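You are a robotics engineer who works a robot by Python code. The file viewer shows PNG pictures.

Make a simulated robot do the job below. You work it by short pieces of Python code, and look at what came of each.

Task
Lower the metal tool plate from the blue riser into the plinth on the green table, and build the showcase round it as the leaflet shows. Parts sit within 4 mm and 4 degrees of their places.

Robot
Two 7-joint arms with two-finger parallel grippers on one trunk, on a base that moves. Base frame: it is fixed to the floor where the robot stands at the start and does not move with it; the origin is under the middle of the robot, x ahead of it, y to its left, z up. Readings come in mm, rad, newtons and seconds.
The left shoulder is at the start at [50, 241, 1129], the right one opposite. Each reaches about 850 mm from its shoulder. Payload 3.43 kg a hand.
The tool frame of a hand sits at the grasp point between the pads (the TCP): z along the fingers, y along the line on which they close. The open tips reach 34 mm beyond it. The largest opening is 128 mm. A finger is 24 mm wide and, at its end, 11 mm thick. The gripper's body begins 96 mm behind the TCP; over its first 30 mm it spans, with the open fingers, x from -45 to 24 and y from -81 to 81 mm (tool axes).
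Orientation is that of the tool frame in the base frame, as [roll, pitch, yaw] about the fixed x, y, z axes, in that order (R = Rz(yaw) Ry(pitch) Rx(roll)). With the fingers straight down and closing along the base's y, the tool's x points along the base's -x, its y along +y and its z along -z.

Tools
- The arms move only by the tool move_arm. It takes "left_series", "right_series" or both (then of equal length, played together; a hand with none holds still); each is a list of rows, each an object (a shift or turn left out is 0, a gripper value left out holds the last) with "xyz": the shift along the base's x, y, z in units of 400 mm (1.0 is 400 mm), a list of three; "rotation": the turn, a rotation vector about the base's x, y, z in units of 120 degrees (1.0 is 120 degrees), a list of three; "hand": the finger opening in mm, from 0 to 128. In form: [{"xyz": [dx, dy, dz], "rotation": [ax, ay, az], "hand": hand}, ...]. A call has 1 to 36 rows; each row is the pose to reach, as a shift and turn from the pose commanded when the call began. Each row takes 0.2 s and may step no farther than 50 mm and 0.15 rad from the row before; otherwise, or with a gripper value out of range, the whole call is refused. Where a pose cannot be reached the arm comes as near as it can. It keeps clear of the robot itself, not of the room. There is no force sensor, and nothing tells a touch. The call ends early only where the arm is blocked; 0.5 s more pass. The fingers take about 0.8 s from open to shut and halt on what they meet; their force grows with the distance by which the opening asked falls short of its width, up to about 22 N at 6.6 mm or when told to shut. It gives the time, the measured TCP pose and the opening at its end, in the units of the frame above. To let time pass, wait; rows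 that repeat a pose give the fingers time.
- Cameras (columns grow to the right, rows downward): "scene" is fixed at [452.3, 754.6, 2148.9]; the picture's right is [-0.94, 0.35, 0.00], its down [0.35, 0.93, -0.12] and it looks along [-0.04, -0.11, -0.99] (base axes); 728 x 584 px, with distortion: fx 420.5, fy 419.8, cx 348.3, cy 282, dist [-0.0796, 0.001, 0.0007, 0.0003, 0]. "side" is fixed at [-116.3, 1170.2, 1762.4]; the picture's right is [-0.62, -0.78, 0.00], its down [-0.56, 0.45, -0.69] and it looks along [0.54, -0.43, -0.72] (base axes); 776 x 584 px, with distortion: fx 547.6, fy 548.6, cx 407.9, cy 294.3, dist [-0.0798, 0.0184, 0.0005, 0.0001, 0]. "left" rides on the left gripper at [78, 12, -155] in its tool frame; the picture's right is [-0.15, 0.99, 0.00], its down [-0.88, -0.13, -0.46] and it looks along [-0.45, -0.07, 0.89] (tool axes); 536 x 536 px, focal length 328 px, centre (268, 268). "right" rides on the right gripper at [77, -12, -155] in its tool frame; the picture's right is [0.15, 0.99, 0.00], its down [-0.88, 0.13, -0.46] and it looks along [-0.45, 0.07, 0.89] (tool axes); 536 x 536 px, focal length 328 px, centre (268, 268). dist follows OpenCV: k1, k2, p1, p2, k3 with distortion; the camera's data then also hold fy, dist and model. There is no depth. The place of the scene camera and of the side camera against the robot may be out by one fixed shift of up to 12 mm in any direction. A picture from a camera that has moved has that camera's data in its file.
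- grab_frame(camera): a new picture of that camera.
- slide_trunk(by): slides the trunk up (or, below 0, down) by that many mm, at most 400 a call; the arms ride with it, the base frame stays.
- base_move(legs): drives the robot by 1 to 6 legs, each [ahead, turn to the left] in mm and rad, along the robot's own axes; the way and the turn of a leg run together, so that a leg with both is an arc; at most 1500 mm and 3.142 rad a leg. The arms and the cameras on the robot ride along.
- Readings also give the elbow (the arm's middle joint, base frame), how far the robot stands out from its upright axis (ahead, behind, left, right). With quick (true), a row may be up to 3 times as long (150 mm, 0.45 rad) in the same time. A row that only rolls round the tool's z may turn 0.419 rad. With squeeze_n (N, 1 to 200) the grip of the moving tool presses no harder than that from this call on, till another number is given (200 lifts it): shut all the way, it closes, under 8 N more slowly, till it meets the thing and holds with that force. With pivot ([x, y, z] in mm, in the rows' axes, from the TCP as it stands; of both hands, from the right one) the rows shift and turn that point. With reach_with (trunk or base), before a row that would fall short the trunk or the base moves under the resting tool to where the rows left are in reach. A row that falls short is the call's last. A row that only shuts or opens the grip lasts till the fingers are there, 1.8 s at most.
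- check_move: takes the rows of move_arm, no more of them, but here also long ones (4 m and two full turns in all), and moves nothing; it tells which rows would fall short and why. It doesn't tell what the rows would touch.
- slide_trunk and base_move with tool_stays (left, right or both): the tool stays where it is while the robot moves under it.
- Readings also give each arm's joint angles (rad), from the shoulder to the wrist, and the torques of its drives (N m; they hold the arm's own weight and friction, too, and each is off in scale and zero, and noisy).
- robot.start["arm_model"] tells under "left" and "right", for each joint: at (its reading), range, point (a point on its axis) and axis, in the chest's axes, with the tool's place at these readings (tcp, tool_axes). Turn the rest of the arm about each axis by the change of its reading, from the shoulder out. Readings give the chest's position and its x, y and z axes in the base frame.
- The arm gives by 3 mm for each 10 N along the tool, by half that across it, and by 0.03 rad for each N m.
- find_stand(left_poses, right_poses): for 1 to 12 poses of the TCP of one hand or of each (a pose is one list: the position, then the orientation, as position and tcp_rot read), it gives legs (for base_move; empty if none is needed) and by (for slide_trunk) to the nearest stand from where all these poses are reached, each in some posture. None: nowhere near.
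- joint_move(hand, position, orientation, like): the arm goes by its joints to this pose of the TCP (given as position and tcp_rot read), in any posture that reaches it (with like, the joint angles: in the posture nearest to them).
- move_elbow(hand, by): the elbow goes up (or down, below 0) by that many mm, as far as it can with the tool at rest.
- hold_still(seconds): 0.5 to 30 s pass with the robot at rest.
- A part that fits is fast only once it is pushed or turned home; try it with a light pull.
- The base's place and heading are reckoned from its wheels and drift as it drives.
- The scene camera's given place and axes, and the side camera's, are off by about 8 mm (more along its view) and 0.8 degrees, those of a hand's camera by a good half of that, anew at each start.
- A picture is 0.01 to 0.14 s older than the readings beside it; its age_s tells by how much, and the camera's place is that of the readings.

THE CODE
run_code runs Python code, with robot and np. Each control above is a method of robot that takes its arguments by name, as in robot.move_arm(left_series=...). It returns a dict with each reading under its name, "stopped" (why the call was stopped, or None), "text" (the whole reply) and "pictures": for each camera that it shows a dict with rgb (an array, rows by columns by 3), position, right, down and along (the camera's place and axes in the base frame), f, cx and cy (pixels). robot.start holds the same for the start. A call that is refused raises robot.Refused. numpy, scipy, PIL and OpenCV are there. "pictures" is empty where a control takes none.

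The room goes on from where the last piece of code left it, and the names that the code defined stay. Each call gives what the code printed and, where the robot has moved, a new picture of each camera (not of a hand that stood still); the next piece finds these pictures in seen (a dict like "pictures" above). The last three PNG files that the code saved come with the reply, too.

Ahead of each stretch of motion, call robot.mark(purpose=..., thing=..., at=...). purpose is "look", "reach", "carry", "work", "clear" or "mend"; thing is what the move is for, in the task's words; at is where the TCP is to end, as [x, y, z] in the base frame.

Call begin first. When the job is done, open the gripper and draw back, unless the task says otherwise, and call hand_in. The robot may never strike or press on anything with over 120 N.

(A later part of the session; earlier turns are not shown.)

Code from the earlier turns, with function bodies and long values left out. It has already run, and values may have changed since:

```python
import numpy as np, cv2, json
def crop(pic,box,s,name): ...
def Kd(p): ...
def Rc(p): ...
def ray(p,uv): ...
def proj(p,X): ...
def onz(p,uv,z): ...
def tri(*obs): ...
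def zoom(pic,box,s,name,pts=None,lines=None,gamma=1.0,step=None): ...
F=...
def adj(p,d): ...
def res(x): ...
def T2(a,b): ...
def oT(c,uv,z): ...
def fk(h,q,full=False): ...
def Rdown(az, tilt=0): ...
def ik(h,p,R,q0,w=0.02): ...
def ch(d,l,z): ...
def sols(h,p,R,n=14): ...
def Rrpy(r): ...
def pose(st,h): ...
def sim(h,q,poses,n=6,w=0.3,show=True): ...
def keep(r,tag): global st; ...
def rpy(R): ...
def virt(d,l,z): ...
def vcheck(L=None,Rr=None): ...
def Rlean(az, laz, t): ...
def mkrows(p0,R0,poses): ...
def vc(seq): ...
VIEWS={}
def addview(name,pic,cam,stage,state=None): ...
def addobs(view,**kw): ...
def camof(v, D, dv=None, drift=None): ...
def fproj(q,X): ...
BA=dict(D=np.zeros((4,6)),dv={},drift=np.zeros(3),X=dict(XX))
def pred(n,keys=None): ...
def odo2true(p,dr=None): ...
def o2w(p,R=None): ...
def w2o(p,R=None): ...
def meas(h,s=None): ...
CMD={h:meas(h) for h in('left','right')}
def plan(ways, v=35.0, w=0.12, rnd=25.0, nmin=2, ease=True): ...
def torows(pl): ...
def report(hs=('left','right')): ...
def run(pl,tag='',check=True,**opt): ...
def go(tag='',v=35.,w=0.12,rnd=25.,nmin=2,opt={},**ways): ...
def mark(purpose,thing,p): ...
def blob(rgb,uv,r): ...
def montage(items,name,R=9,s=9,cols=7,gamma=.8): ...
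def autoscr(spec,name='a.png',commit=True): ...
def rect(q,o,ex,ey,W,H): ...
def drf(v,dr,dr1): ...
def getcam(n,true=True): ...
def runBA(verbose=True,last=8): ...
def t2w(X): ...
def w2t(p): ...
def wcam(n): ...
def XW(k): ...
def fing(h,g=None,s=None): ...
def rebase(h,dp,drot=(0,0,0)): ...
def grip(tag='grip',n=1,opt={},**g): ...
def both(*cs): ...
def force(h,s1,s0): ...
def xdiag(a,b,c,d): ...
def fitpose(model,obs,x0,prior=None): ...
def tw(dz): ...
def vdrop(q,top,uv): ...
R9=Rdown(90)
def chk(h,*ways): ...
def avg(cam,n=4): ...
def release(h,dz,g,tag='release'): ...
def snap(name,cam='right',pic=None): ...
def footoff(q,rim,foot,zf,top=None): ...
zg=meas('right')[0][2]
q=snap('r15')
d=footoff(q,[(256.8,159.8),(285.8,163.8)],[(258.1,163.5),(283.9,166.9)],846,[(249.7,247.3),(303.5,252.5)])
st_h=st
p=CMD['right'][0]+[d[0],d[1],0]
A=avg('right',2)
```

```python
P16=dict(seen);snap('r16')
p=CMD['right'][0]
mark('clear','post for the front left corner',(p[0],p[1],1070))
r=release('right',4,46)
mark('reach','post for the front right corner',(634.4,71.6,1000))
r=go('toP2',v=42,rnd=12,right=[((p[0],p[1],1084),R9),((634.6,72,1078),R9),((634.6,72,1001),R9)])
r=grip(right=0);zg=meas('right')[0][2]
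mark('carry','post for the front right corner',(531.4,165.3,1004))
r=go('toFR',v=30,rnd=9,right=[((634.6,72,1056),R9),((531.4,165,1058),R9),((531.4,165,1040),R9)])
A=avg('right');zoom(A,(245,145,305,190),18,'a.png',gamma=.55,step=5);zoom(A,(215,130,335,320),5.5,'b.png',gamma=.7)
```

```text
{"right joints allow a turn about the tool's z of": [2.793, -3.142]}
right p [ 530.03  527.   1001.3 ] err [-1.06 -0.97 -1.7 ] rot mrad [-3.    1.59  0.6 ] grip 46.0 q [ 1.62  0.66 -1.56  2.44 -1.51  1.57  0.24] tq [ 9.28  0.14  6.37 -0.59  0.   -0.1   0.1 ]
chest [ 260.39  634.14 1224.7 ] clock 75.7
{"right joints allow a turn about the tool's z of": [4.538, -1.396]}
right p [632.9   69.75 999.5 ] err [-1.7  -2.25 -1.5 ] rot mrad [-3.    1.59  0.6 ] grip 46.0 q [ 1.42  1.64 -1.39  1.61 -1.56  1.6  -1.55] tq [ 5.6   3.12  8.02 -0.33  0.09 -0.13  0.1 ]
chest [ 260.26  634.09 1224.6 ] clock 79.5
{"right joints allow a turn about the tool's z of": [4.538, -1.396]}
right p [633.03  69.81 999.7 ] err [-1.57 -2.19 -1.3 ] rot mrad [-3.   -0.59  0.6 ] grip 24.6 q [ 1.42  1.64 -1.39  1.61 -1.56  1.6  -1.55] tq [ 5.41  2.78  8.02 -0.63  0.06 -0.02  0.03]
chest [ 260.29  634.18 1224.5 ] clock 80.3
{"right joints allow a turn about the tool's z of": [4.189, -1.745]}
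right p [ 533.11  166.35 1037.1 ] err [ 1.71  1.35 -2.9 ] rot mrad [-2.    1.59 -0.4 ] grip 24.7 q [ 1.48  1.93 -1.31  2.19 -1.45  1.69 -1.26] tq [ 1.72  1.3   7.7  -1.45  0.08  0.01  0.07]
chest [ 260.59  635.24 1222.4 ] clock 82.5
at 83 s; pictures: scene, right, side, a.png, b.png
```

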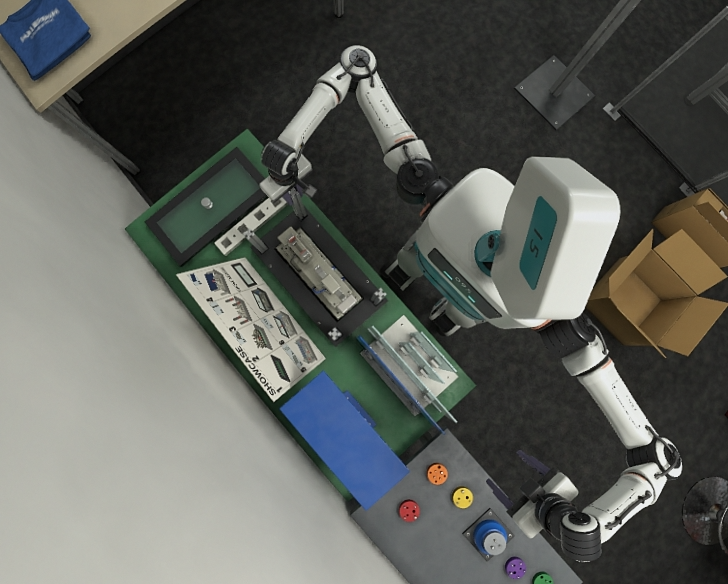

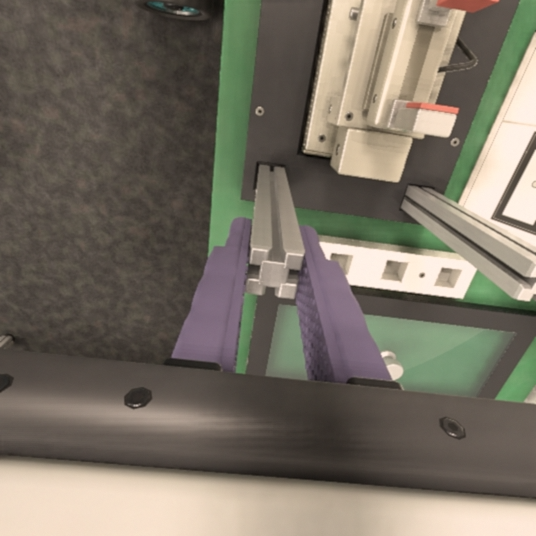

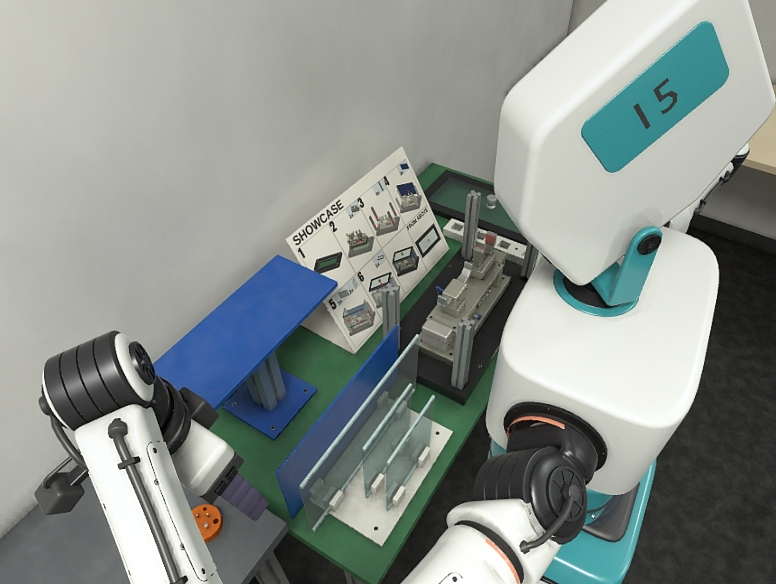

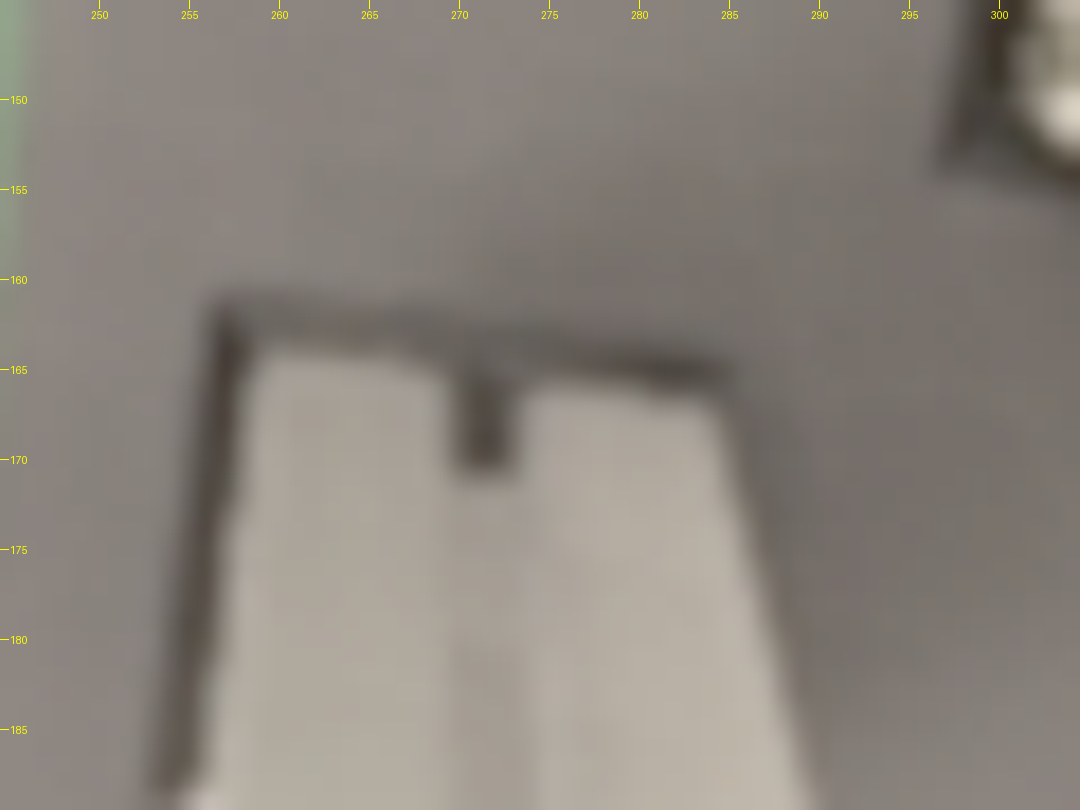

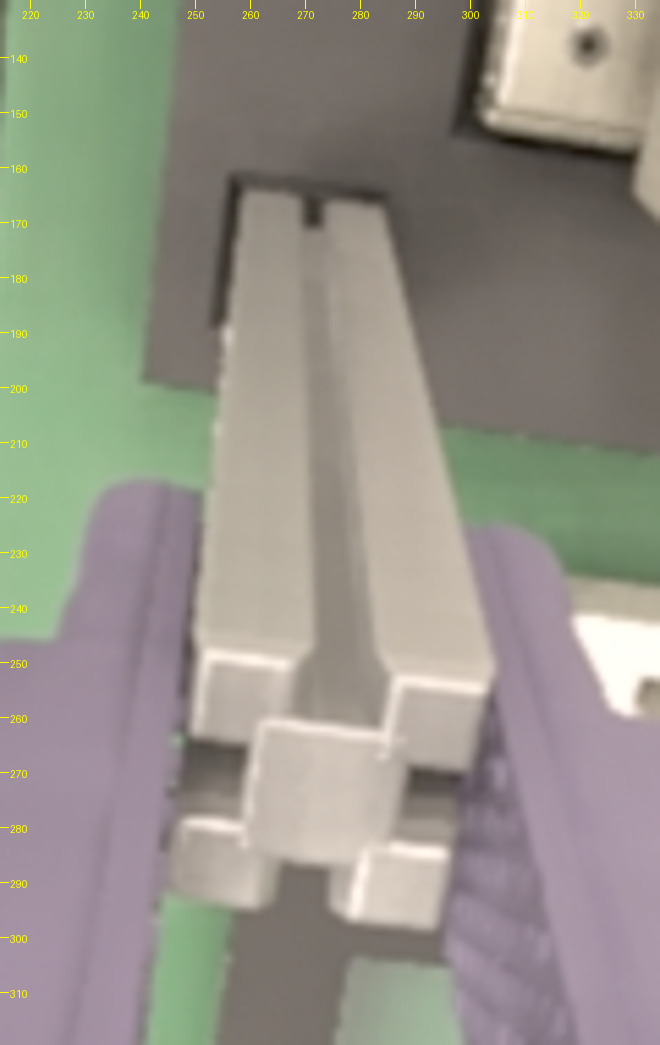

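```python
q=snap('r17');autoscr({'r17':['scrA','scrC','rackS2']},'c.png')
d=footoff(q,[(256.0,160.5),(285.3,164.3)],[(258.3,163.6),(284.3,166.6)],845.8,[(250.2,245.5),(304.5,251)])
assert np.abs(d).max()<3.5
st_h=st;p=CMD['right'][0]+[d[0],d[1],0]
r=go('inFR',v=9,rnd=0,right=[((p[0],p[1],1035),R9),((p[0],p[1],1000),R9)])
print(force('right',st,st_h),zg+4.3)
A=avg('right',2);zoom(A,(215,130,335,320),5.5,'a.png',gamma=.7)
```

```text
rim [517.29 180.54 831.9  548.09 181.07 831.9 ] foot [520.1  180.18 845.8  546.41 180.98 845.8 ] 
 socket [532.69 165.55] foot centre [533.25 167.98] shift needed [-0.56 -2.43]
top centre [533.93 167.89] [ 521.66  180.01 1051.3   546.19  180.78 1051.3 ]
{"right joints allow a turn about the tool's z of": [4.189, -1.571]}
right p [ 531.41  162.39 1004.8 ] err [ 0.57 -0.18  4.8 ] rot mrad [-1.   -3.59 -0.4 ] grip 24.7 q [ 1.42  1.96 -1.4   2.19 -1.51  1.56 -1.29] tq [-1.76  1.67  3.94 -0.88 -0.36  0.06  0.12]
chest [ 260.18  635.29 1223.6 ] clock 84.2
[ -0.51  -1.46 -14.68] 1004.0
at 84 s; pictures: scene, right, side, c.png, a.png
```

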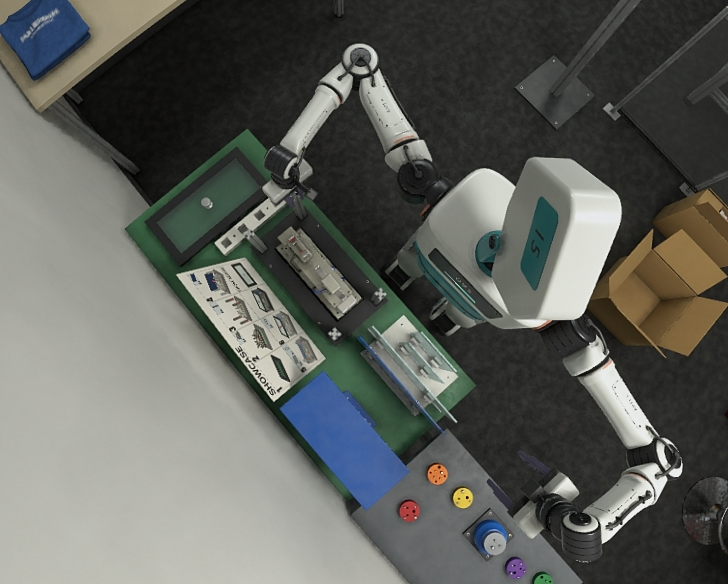

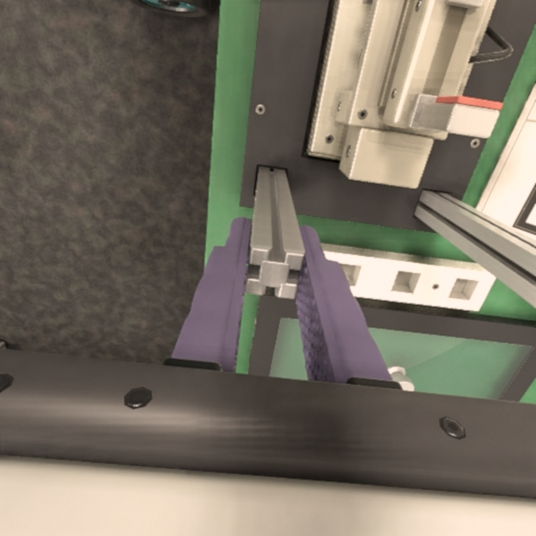

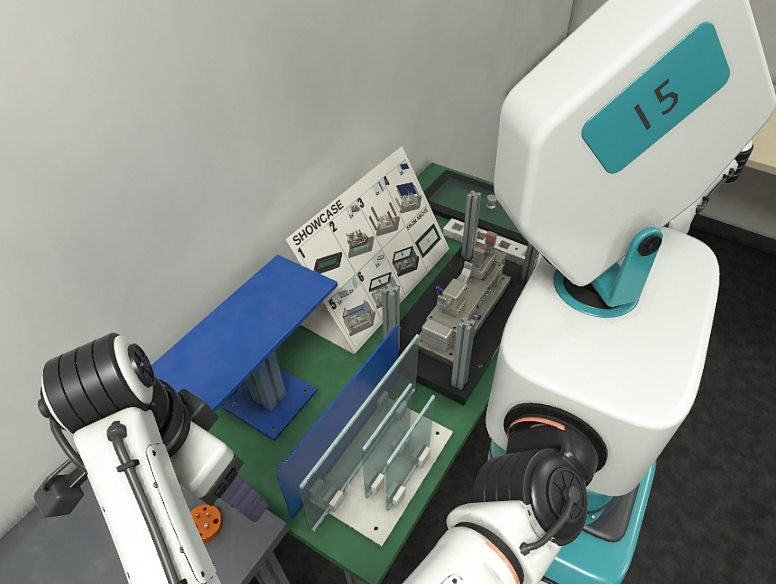

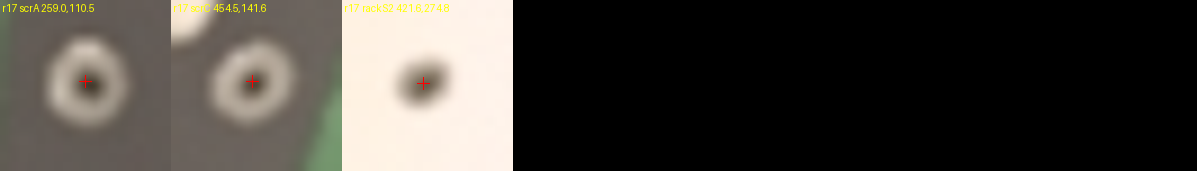

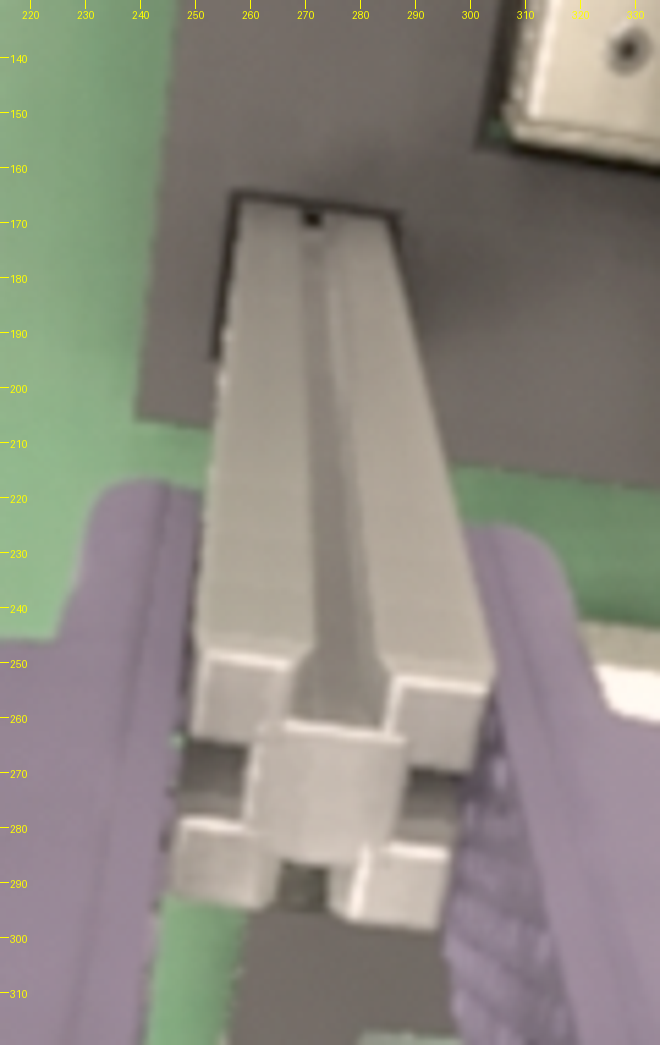

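```python
snap('r18');autoscr({'r18':['scrA','scrC','rackS2'],'r16':['scrD','pr1']},'c.png')
addobs('r17',scrA=(259.3,110.7))
runBA(last=6)
for k in ['holeFR','holeFL','holeBR','holeBL','blueR','blueL','longR','longL','sh1R','sh1L','sh2R','sh2L','pr1','pr2']: print(k,XW(k),BA['sd'][k])
zoom(VIEWS['r15']['pic'],(330,0,536,200),6,'a.png',gamma=.8)
zoom(VIEWS['l9']['pic'],(110,0,450,110),3.6,'b.png',gamma=.8,step=10)
zoom(VIEWS['r12']['pic'],(90,0,290,150),6,'c.png',gamma=.9)
```

```text
cost 103.3 n 329
[[ 0.59  3.5   1.74  1.09 -3.63 -5.75]
 [-0.55  0.5   8.82 -1.74 -0.52  5.95]]
sd [0.75 1.31 1.48 1.32 1.28 1.45 0.73 0.95 1.64 1.33 1.08 1.15]
drift [ 21.54  12.27 -10.09] [ 0.21 -0.95 -0.45]
r13 2 0.15 [-0.06  0.11 -0.03 -0.14 -0.03 -0.34] []
r14 3 0.26 [ 0.65  0.02  0.57 -0.39  0.84  1.45] []
r15 2 0.04 [-0.01  0.07  0.12 -0.18 -0.06 -0.02] []
r16 2 0.07 [ 0.03  0.08 -0.04 -0.1  -0.04  0.3 ] []
r17 3 0.14 [-0.31 -0.16 -0.27  0.31 -0.1  -0.59] []
r18 3 0.13 [-0.2   0.51  0.26 -1.03 -0.24 -0.24] []
holeFR [531.57 166.12 830.9 ] [0.79 0.77 1.86]
holeFL [531.21 530.42 830.61] [1.06 0.92 1.87]
holeBR [695.45 165.88 831.05] [0.89 0.91 1.86]
holeBL [695.58 530.74 831.2 ] [1.15 1.   1.86]
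blueR [649.32 579.38 991.86] [1.26 1.07 1.87]
blueL [648.81 926.18 991.66] [1.73 1.15 1.88]
longR [604.08 581.21 991.87] [1.2  1.05 1.86]
longL [603.26 925.1  991.74] [1.68 1.18 1.86]
sh1R [558.73 681.54 991.89] [1.28 1.06 1.87]
sh1L [558.6  825.26 991.49] [1.49 1.11 1.86]
sh2R [513.92 681.9  992.  ] [1.26 1.06 1.87]
sh2L [513.53 825.79 991.46] [1.47 1.15 1.87]
pr1 [519.26 642.73 807.12] [1.18 0.96 1.86]
pr2 [519.32 862.35 807.03] [1.57 1.12 1.9 ]
at 84 s; pictures: a.png, b.png, c.png
```

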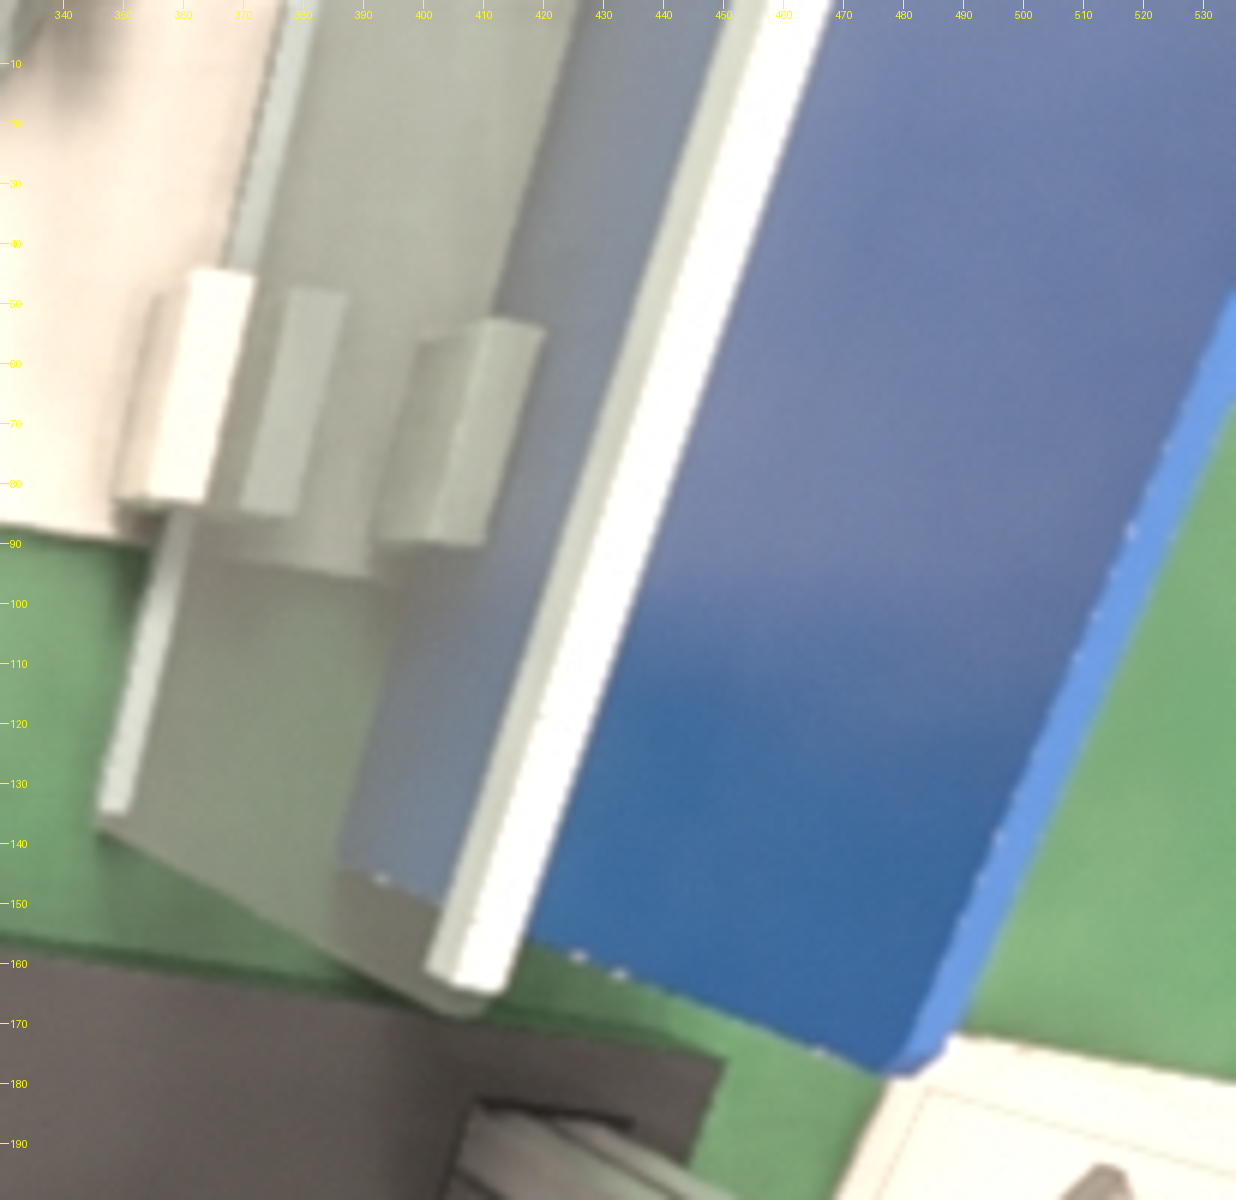

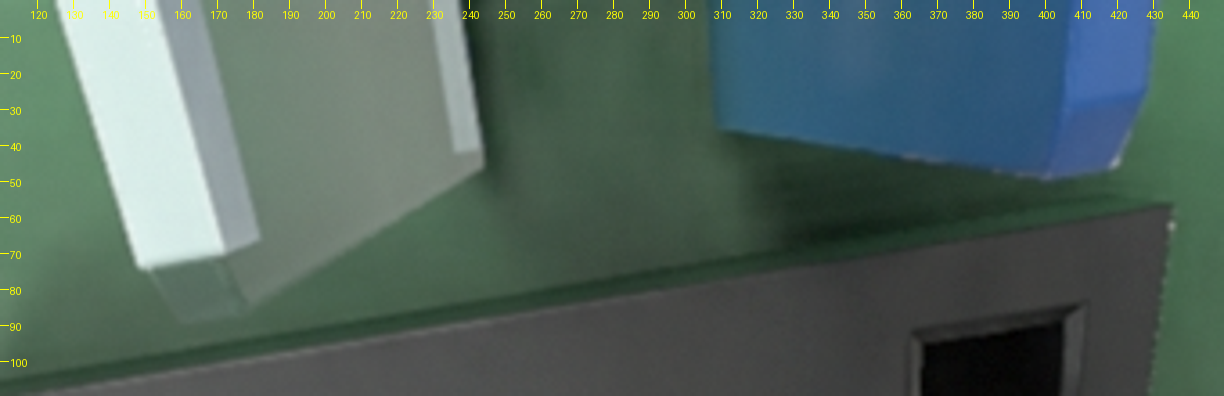

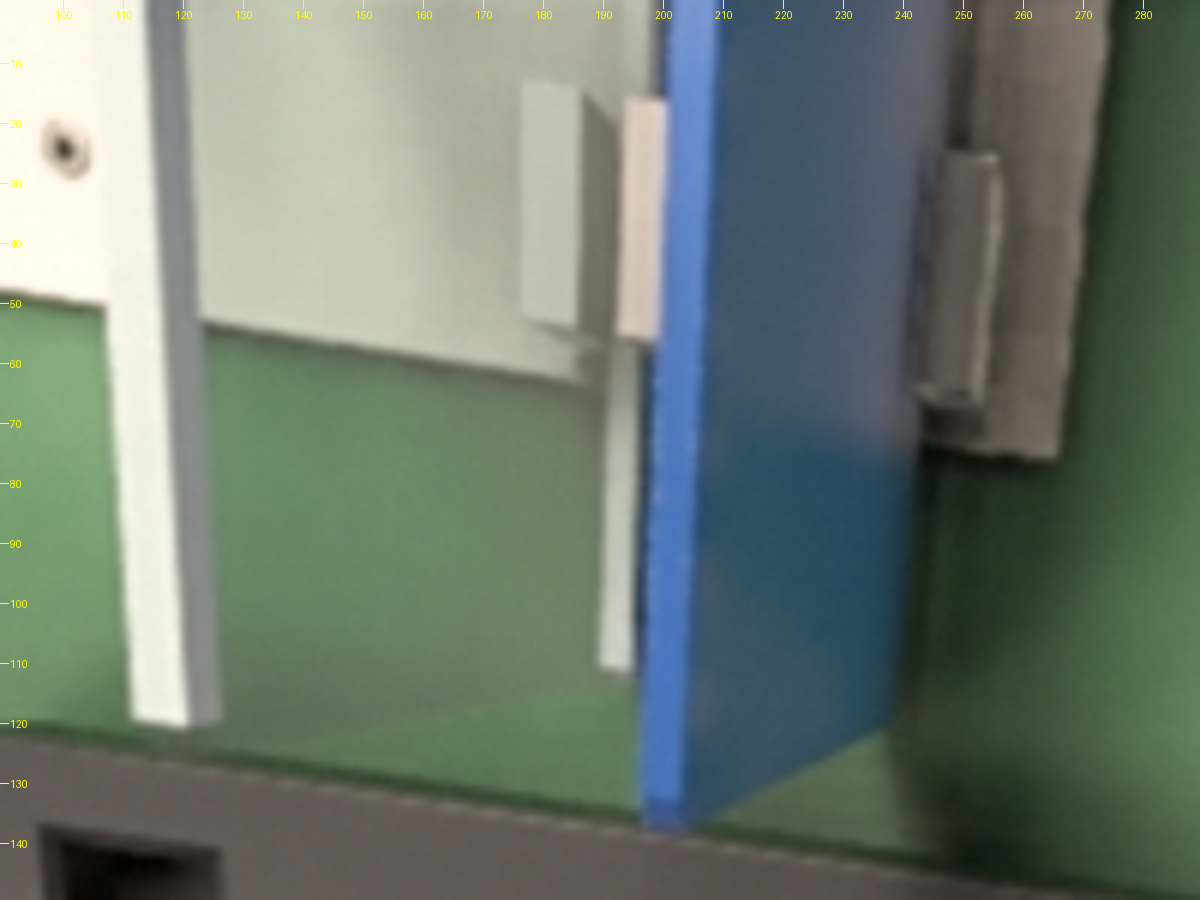

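```python
l9,r15,r12=wcam('l9'),wcam('r15'),wcam('r12')
print('long top end',tri((l9,(159.5,72.3)),(r15,(409,164.2)),(r12,(116,120.2))))
print('blue top end',tri((l9,(417,27)),(r12,(199.7,132.7))))
print('blue cham end',tri((l9,(410.2,47.7)),(r12,(199.5,138)),(r15,(479,179))))
print('long cham end',tri((l9,(168.5,86.7)),(r15,(407,169))))
print('long bottom strip end',tri((l9,(239.5,42)),(r15,(348.7,135.3)),(r12,(192,111.5))))
zt=992.3
print('thick',onz(l9,[(147.5,74.5),(171.5,70),(406,29),(428,25)],zt))
def onx(q,uv,x):
    r=ray(q,uv);o=q['position'];return o+r*((x-o[0])/r[...,0])[...,None]
print('long bottom corner',onx(l9,(244,46),606.5),onx(r15,(345.5,138),601.5))
print('blue bottom corner',onx(l9,(309,35),647),onx(r15,(385.5,142.5),647),onx(r12,(237.5,120.5),652))
zoom(VIEWS['l3']['pic'],(170,85,320,360),4.2,'a.png',gamma=.9,step=10)
zoom(VIEWS['l4']['pic'],(90,90,270,370),4.2,'b.png',gamma=.9,step=10)
q=wcam('r12');print('groove depth',onz(q,[(270.5,166.6),(270.5,173)],846.5), onz(q,[(268.5,252.5),(285,254.3),(268,263.8),(284,265.3),(270.5,250),(283,251)],1053))
```

```text
long top end (array([604.05, 581.44, 993.27]), array([0.31, 0.3 , 0.33]))
blue top end (array([648.94, 581.29, 991.37]), array([0.19, 0.19]))
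blue cham end (array([648.73, 578.62, 990.53]), array([0.33, 0.4 , 0.51]))
long cham end (array([604.31, 578.88, 992.21]), array([0., 0.]))
long bottom strip end (array([608.75, 581.11, 815.63]), array([0.41, 0.15, 0.29]))
thick [[601.23 581.28 992.3 ]
 [605.69 581.34 992.3 ]
 [646.73 581.5  992.3 ]
 [650.37 581.53 992.3 ]]
long bottom corner [606.5  576.59 727.43] [601.5  579.49 835.87]
blue bottom corner [647.   579.46 849.75] [647.   580.14 822.54] [652.   575.91 762.64]
groove depth [[695.39 543.55 846.5 ]
 [696.31 537.3  846.5 ]] [[ 692.8   542.07 1053.  ]
 [ 700.29  542.23 1053.  ]
 [ 693.38  536.43 1053.  ]
 [ 700.75  536.69 1053.  ]
 [ 693.52  543.41 1053.  ]
 [ 699.13  543.71 1053.  ]]
at 84 s; pictures: a.png, b.png
```

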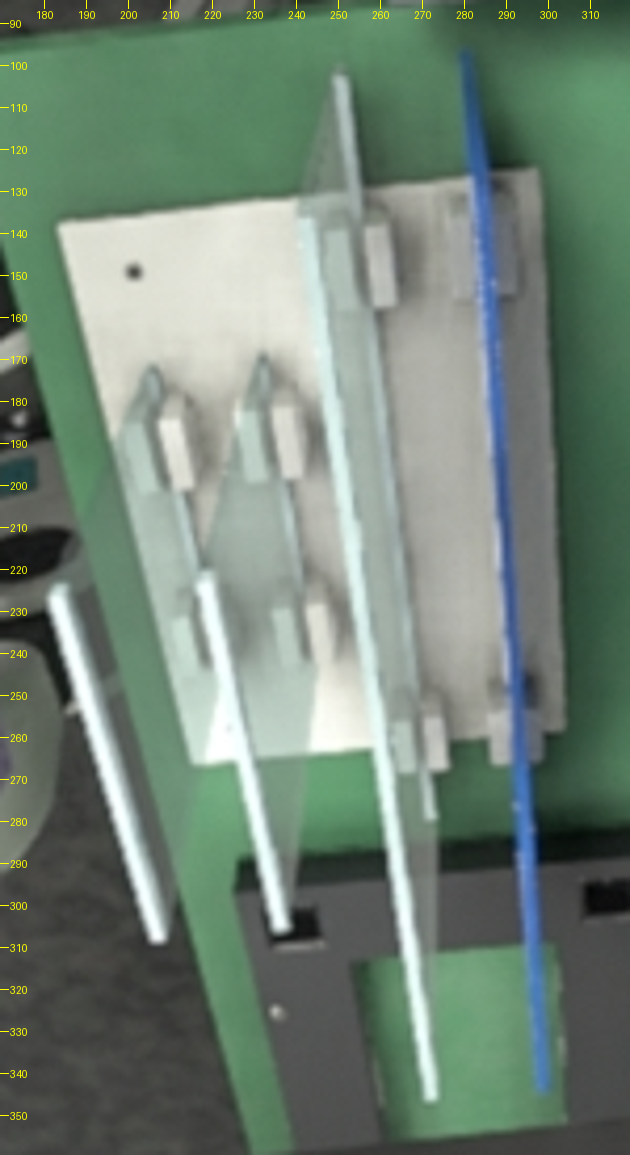

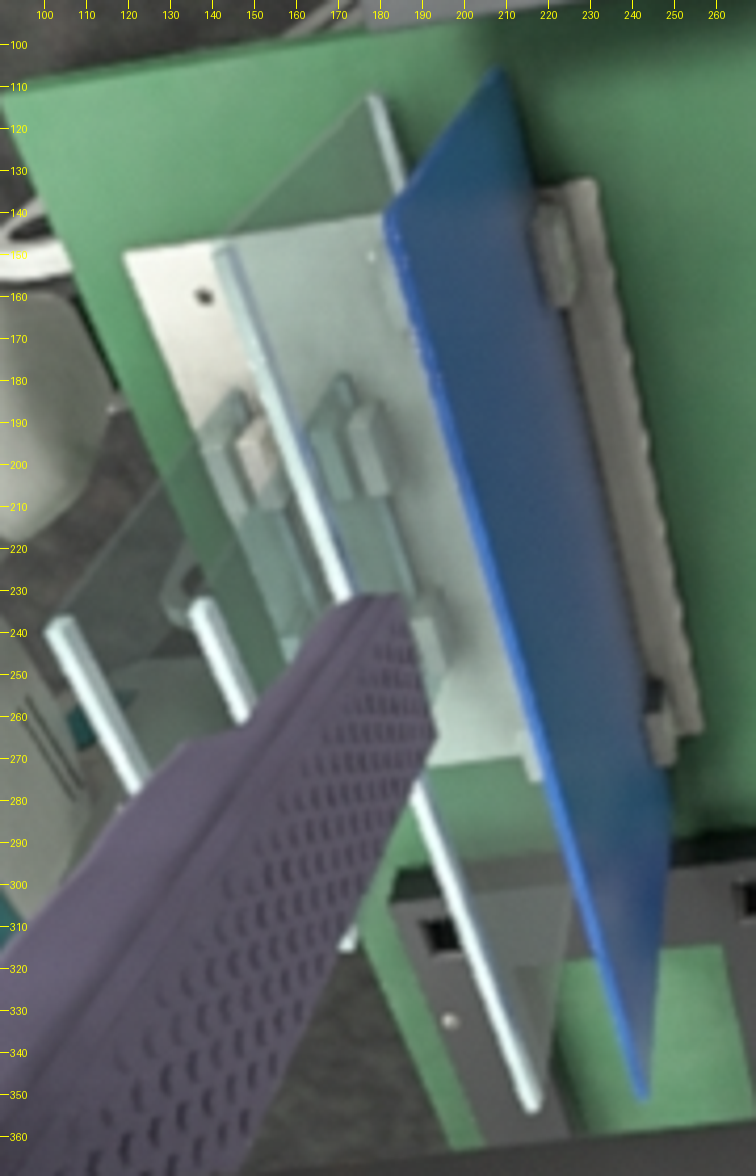

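```python
RP=Rdown(90,-20)
p=CMD['right'][0]
chk('right',((p[0],p[1],1085),R9),((608,225,1110),Rdown(90,-8)),((653,750,1075),RP),((653,750,977),RP),((653,750,1208),RP),((695.5,345,1208),RP),((695.5,345,1000),RP),((695.5,345,1075),RP),((608,750,1075),RP),((608,750,977),RP),((608,750,1208),RP),((531,345,1208),RP),((531,345,1000),RP))
mark('clear','post for the front right corner',(p[0],p[1],1070))
r=release('right',3,46)
mark('reach','blue back panel',(653.3,750,977))
r=go('overR',v=36,rnd=12,right=[((p[0],p[1],1080),R9),((608,225,1110),Rdown(90,-8),30)])
A=avg('right');q=snap('r19',pic=A);zoom(A,(130,150,440,340),4,'a.png',step=10)
```

```text
every row is in reach
{"right joints allow a turn about the tool's z of": [4.189, -1.571]}
right p [ 529.94  162.74 1000.6 ] err [-0.9   0.16 -2.4 ] rot mrad [-1.   -3.59 -0.4 ] grip 46.0 q [ 1.42  1.96 -1.41  2.19 -1.51  1.55 -1.29] tq [ 1.27  2.81  7.37 -0.6   0.02 -0.1   0.1 ]
chest [ 261.02  634.98 1221.3 ] clock 85.2
{"right joints allow a turn about the tool's z of": [4.014, -1.92]}
right p [ 607.13  223.13 1110.1 ] err [-0.87 -1.87  0.1 ] rot mrad [-0.63 -0.4   1.54] grip 30.1 q [ 1.54  1.58 -1.15  1.97 -1.28  1.87 -1.08] tq [ 5.42  1.43  7.4  -1.    0.22 -0.19  0.03]
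chest [ 260.36  635.22 1227.1 ] clock 87.5
at 87 s; pictures: scene, right, side, a.png
```

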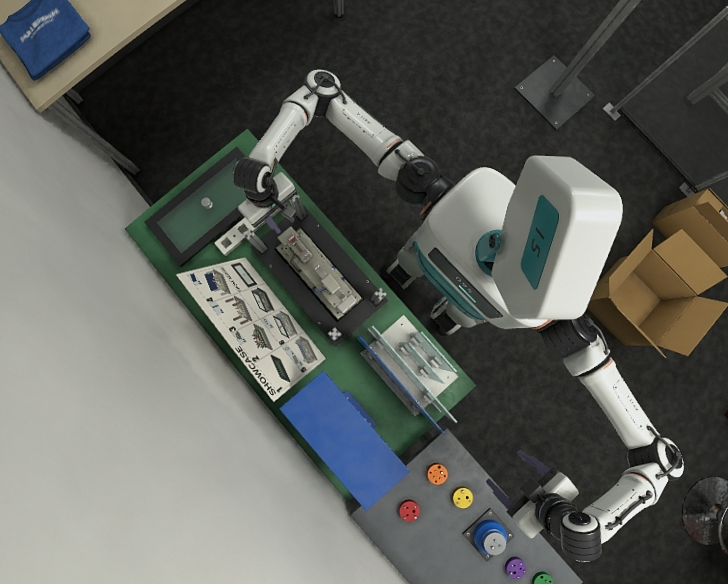

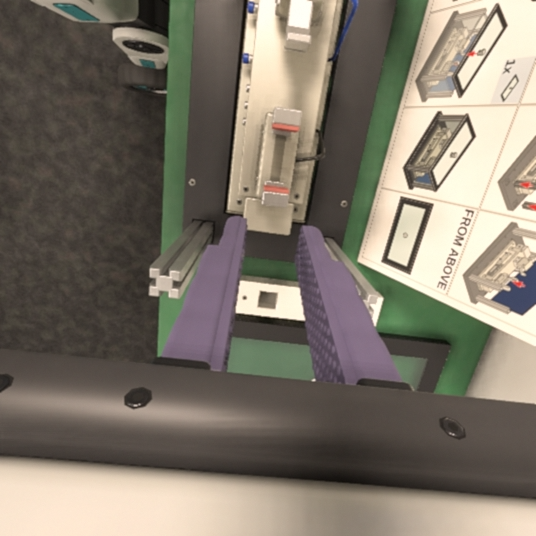

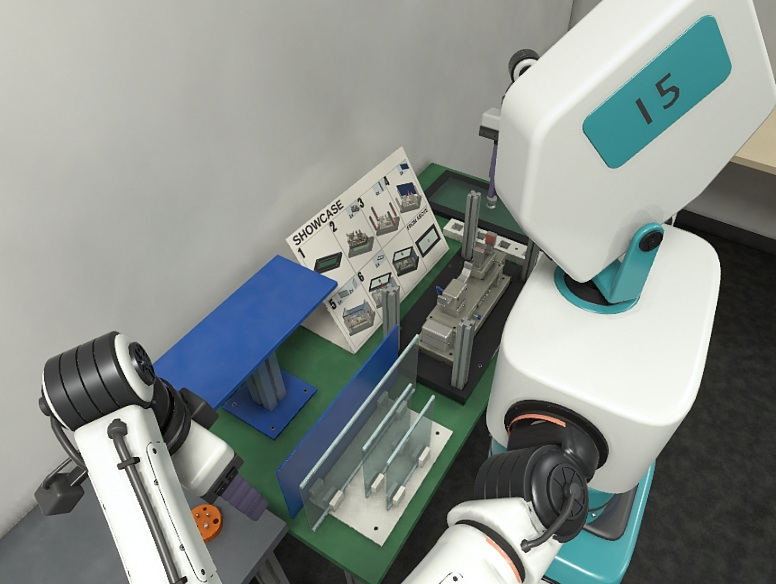

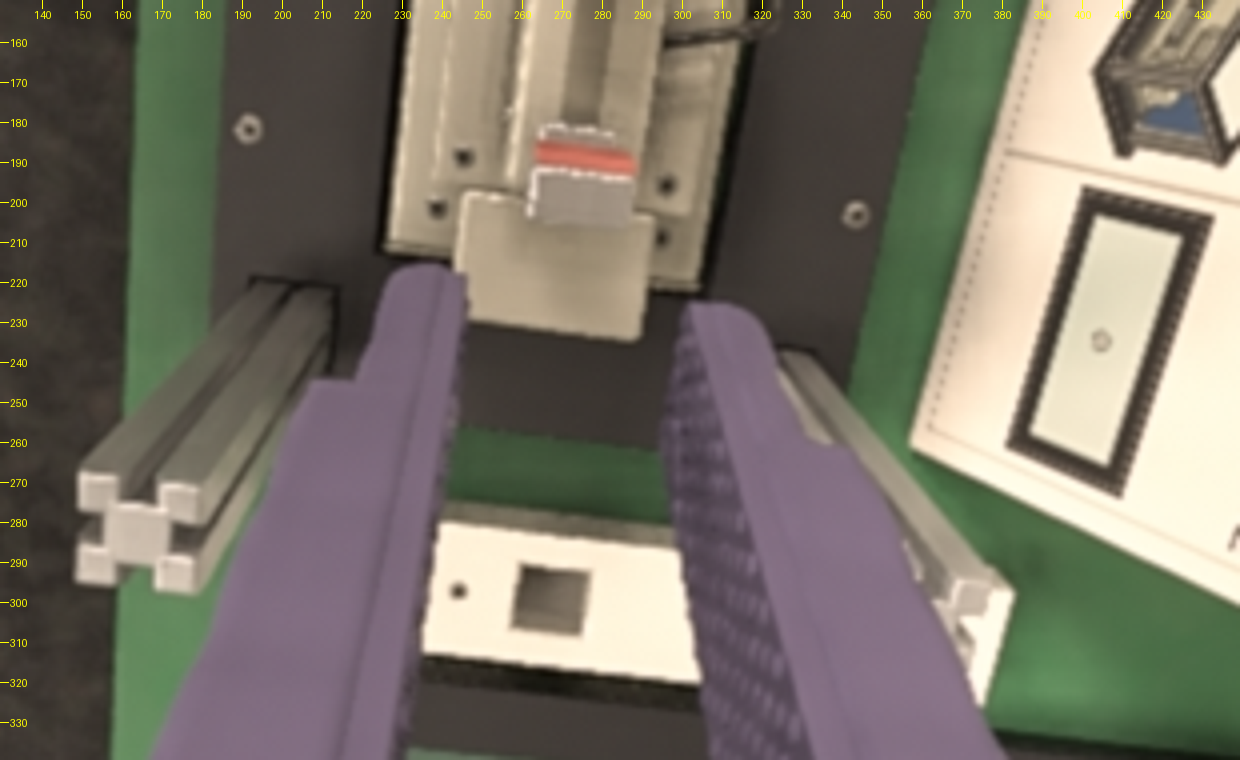

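```python
autoscr({'r19':['scrA','scrC','rackS1']},'c.png')
addobs('r19',tFR=xdiag((149,267.3),(179.7,270.5),(178,298),(148.3,295)))
runBA(last=2);q=wcam('r19');ZT=1018.0
print('tFR',onz(q,F['tFR']['r19'],ZT),onz(q,[(149,267.3),(179.7,270.5),(178,298),(148.3,295)],ZT),'BR corner',onz(q,[(377,295),(367.5,293.7),(375.5,303.5)],ZT))
r=go('toBlue',v=42,rnd=14,right=[((652,750,1072),RP,30),((652,750,977),RP,30)])
A=avg('right');q=snap('r20',pic=A);zoom(A,(180,0,380,260),4.5,'a.png',step=10,gamma=.8)
```

```text
cost 104.1 n 335
[[ 0.61  3.51  1.72  1.05 -3.64 -5.75]
 [-0.52  0.52  8.8  -1.75 -0.6   5.96]]
sd [0.75 1.3  1.46 1.32 1.28 1.45 0.73 0.95 1.62 1.3  1.07 1.15]
drift [ 21.53  12.28 -10.19] [ 0.23 -0.97 -0.39]
r18 3 0.13 [-0.18  0.51  0.24 -1.03 -0.18 -0.24] []
r19 3 0.14 [-0.29  0.01  0.07  0.02 -0.67  0.16] []
tFR [ 532.16  164.92 1018.  ] [[ 520.07  176.89 1018.  ]
 [ 544.38  177.38 1018.  ]
 [ 544.23  152.96 1018.  ]
 [ 520.01  152.51 1018.  ]] BR corner [[ 708.18  177.18 1018.  ]
 [ 699.96  177.3  1018.  ]
 [ 708.88  169.37 1018.  ]]
{"right joints allow a turn about the tool's z of": [3.316, -2.967]}
right p [652.   750.26 976.5 ] err [-0.    0.26 -0.5 ] rot mrad [-6.07 -0.55 -2.6 ] grip 30.1 q [ 1.45  0.18 -1.51  1.71 -1.68  1.28 -0.01] tq [12.96  0.5   8.2   0.43 -0.02 -0.51  0.1 ]
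chest [ 258.84  634.3  1222.9 ] clock 91.2
at 91 s; pictures: scene, right, side, c.png, a.png
```

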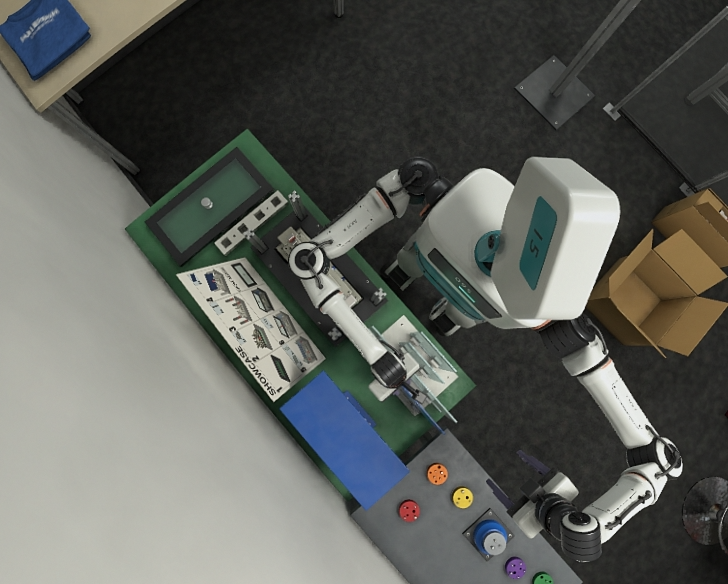

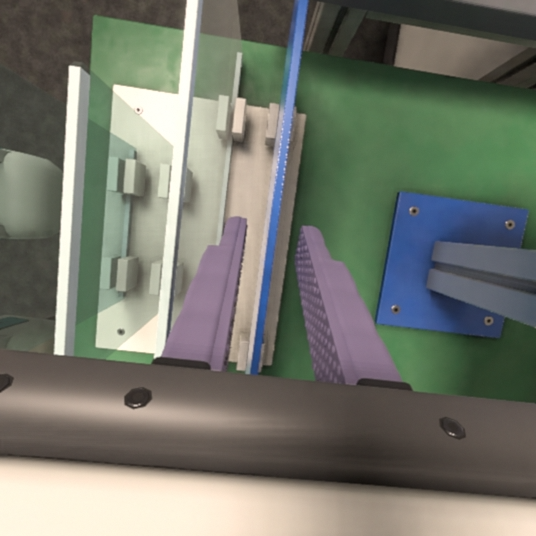

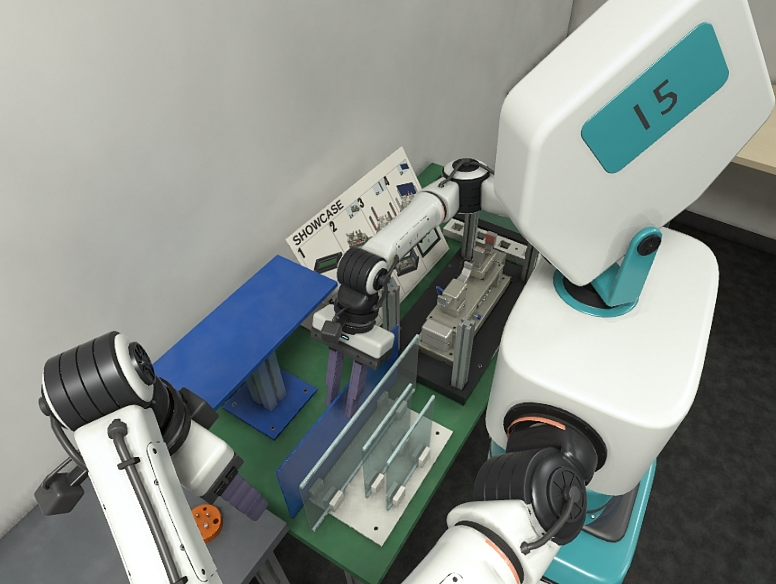

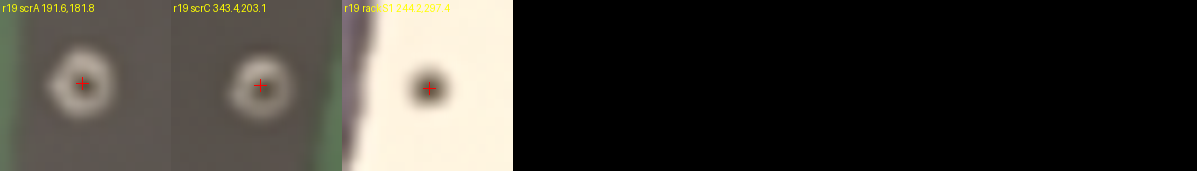

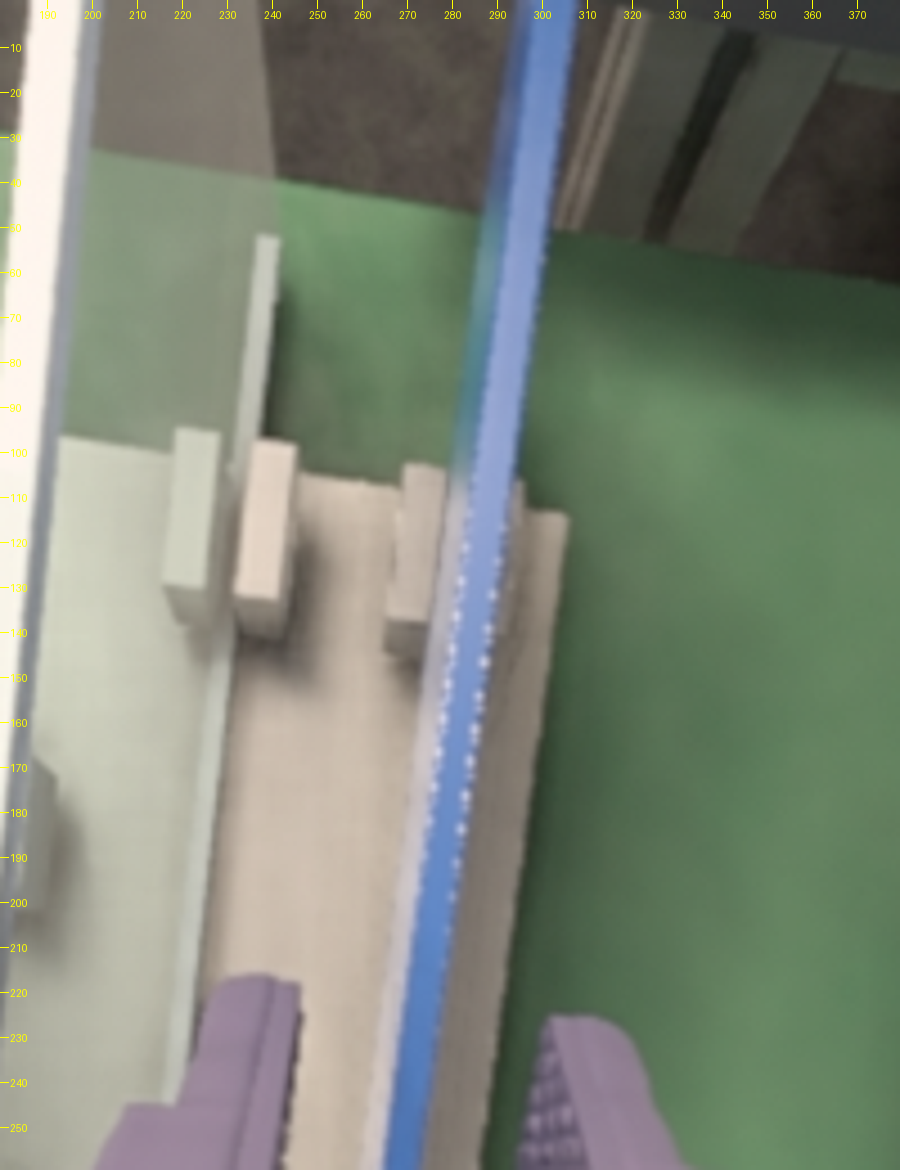

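```python
autoscr({'r20':['pr1','pr2','riserS1','riserS2']},'c.png');runBA(last=1);q=wcam('r20')
print(q['position'],meas('right')[0])
print('block top',tri((q,(236.3,97)),(wcam('r15'),(378,47.3)))if 0 else '')
for z in (826,832): print(z,onz(q,[(228.2,95.5),(236.3,97),(278.5,103.7),(269.3,102.3),(296,106.5)],z)[:,:2].ravel())
print('blue top edge',onz(q,[(297.3,10),(306.3,10),(266.5,245),(274.7,245)],992)[:,:2].ravel())
print('long bottom strip',onz(q,[(237,51.5),(241.5,52),(217.5,230),(222,230)],813)[:,:2].ravel())
print('blue bottom front',onz(q,[(284.3,70),(262,240)],807)[:,:2].ravel())
zoom(A,(40,40,260,360),3.6,'a.png',step=10,gamma=.9)
```

```text
cost 107.4 n 343
[[ 0.63  3.81  1.05  1.   -3.52 -5.93]
 [-0.4   0.73  8.03 -2.06 -0.72  6.25]]
sd [0.74 1.22 1.3  1.31 1.28 1.37 0.72 0.88 1.46 1.29 1.06 1.06]
drift [ 21.53  12.36 -10.17] [ 0.23 -1.09  0.05]
r20 4 0.24 [ 0.01  0.4  -0.15 -0.85 -0.35  0.82] []
[ 640.26  770.7  1141.92] [652.   750.26 976.5 ]
block top 
826 [604.92 881.96 612.29 881.77 650.99 881.72 642.51 881.68 667.24 881.67]
832 [605.59 879.85 612.83 879.66 650.79 879.61 642.46 879.57 666.73 879.57]
blue top edge [648.18 861.35 651.94 861.96 648.13 761.99 651.86 762.47]
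long bottom strip [607.11 925.94 611.28 926.15 607.37 760.14 611.76 760.72]
blue bottom front [653.05 919.41 652.61 755.71]
at 91 s; pictures: c.png, a.png
```

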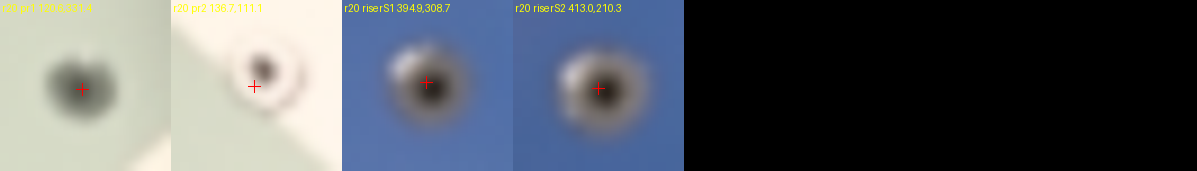

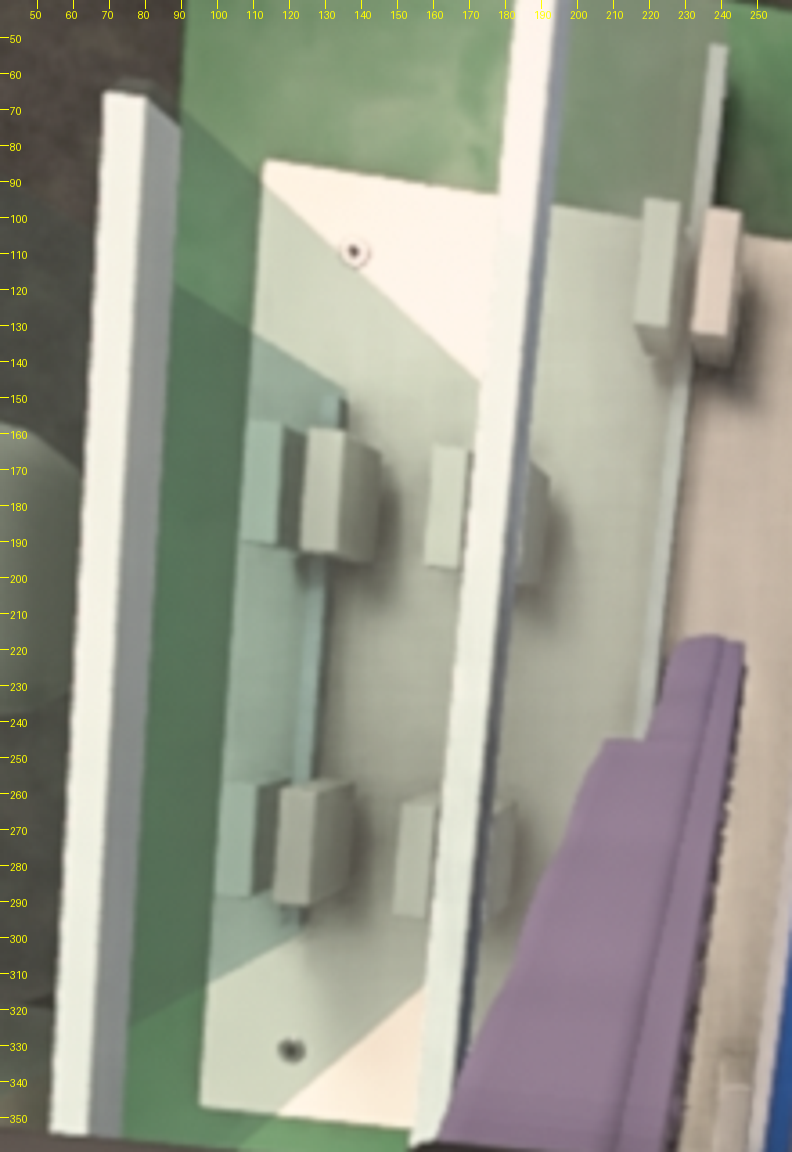

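```python
addobs('r20',pr2=(137.9,109.5),riserS1=(395.4,309.2),riserS2=(413.5,210.6));runBA(last=1)
p=np.array([654.4,750,977.])
r=run({'right':[(p,RP,30.),(p,RP,0.)]},'gripBlue',check=False)
A=avg('right');q=snap('r21',pic=A);zoom(A,(230,0,350,260),4.5,'a.png',step=10,gamma=.8);st_g=st
```

```text
cost 105.4 n 343
[[ 0.72  4.1   0.76  1.09 -3.63 -5.49]
 [-0.48  0.97  7.82 -2.01 -0.72  6.08]]
sd [0.74 1.22 1.29 1.31 1.28 1.37 0.72 0.88 1.47 1.28 1.06 1.06]
drift [ 21.69  12.43 -10.18] [ 0.18 -0.9  -0.49]
r20 4 0.09 [-0.25  0.48  0.06 -0.86 -0.4  -0.48] []
{"right joints allow a turn about the tool's z of": [3.316, -2.967]}
right p [654.51 751.56 978.  ] err [0.11 1.56 1.  ] rot mrad [-6.06  1.51 -1.86] grip 3.7 q [ 1.45  0.18 -1.51  1.7  -1.68  1.28 -0.02] tq [12.8   0.09  8.46 -0.24 -0.04 -0.37 -0.02]
chest [ 258.65  634.37 1222.9 ] clock 92.0
at 92 s; pictures: scene, right, side, a.png
```

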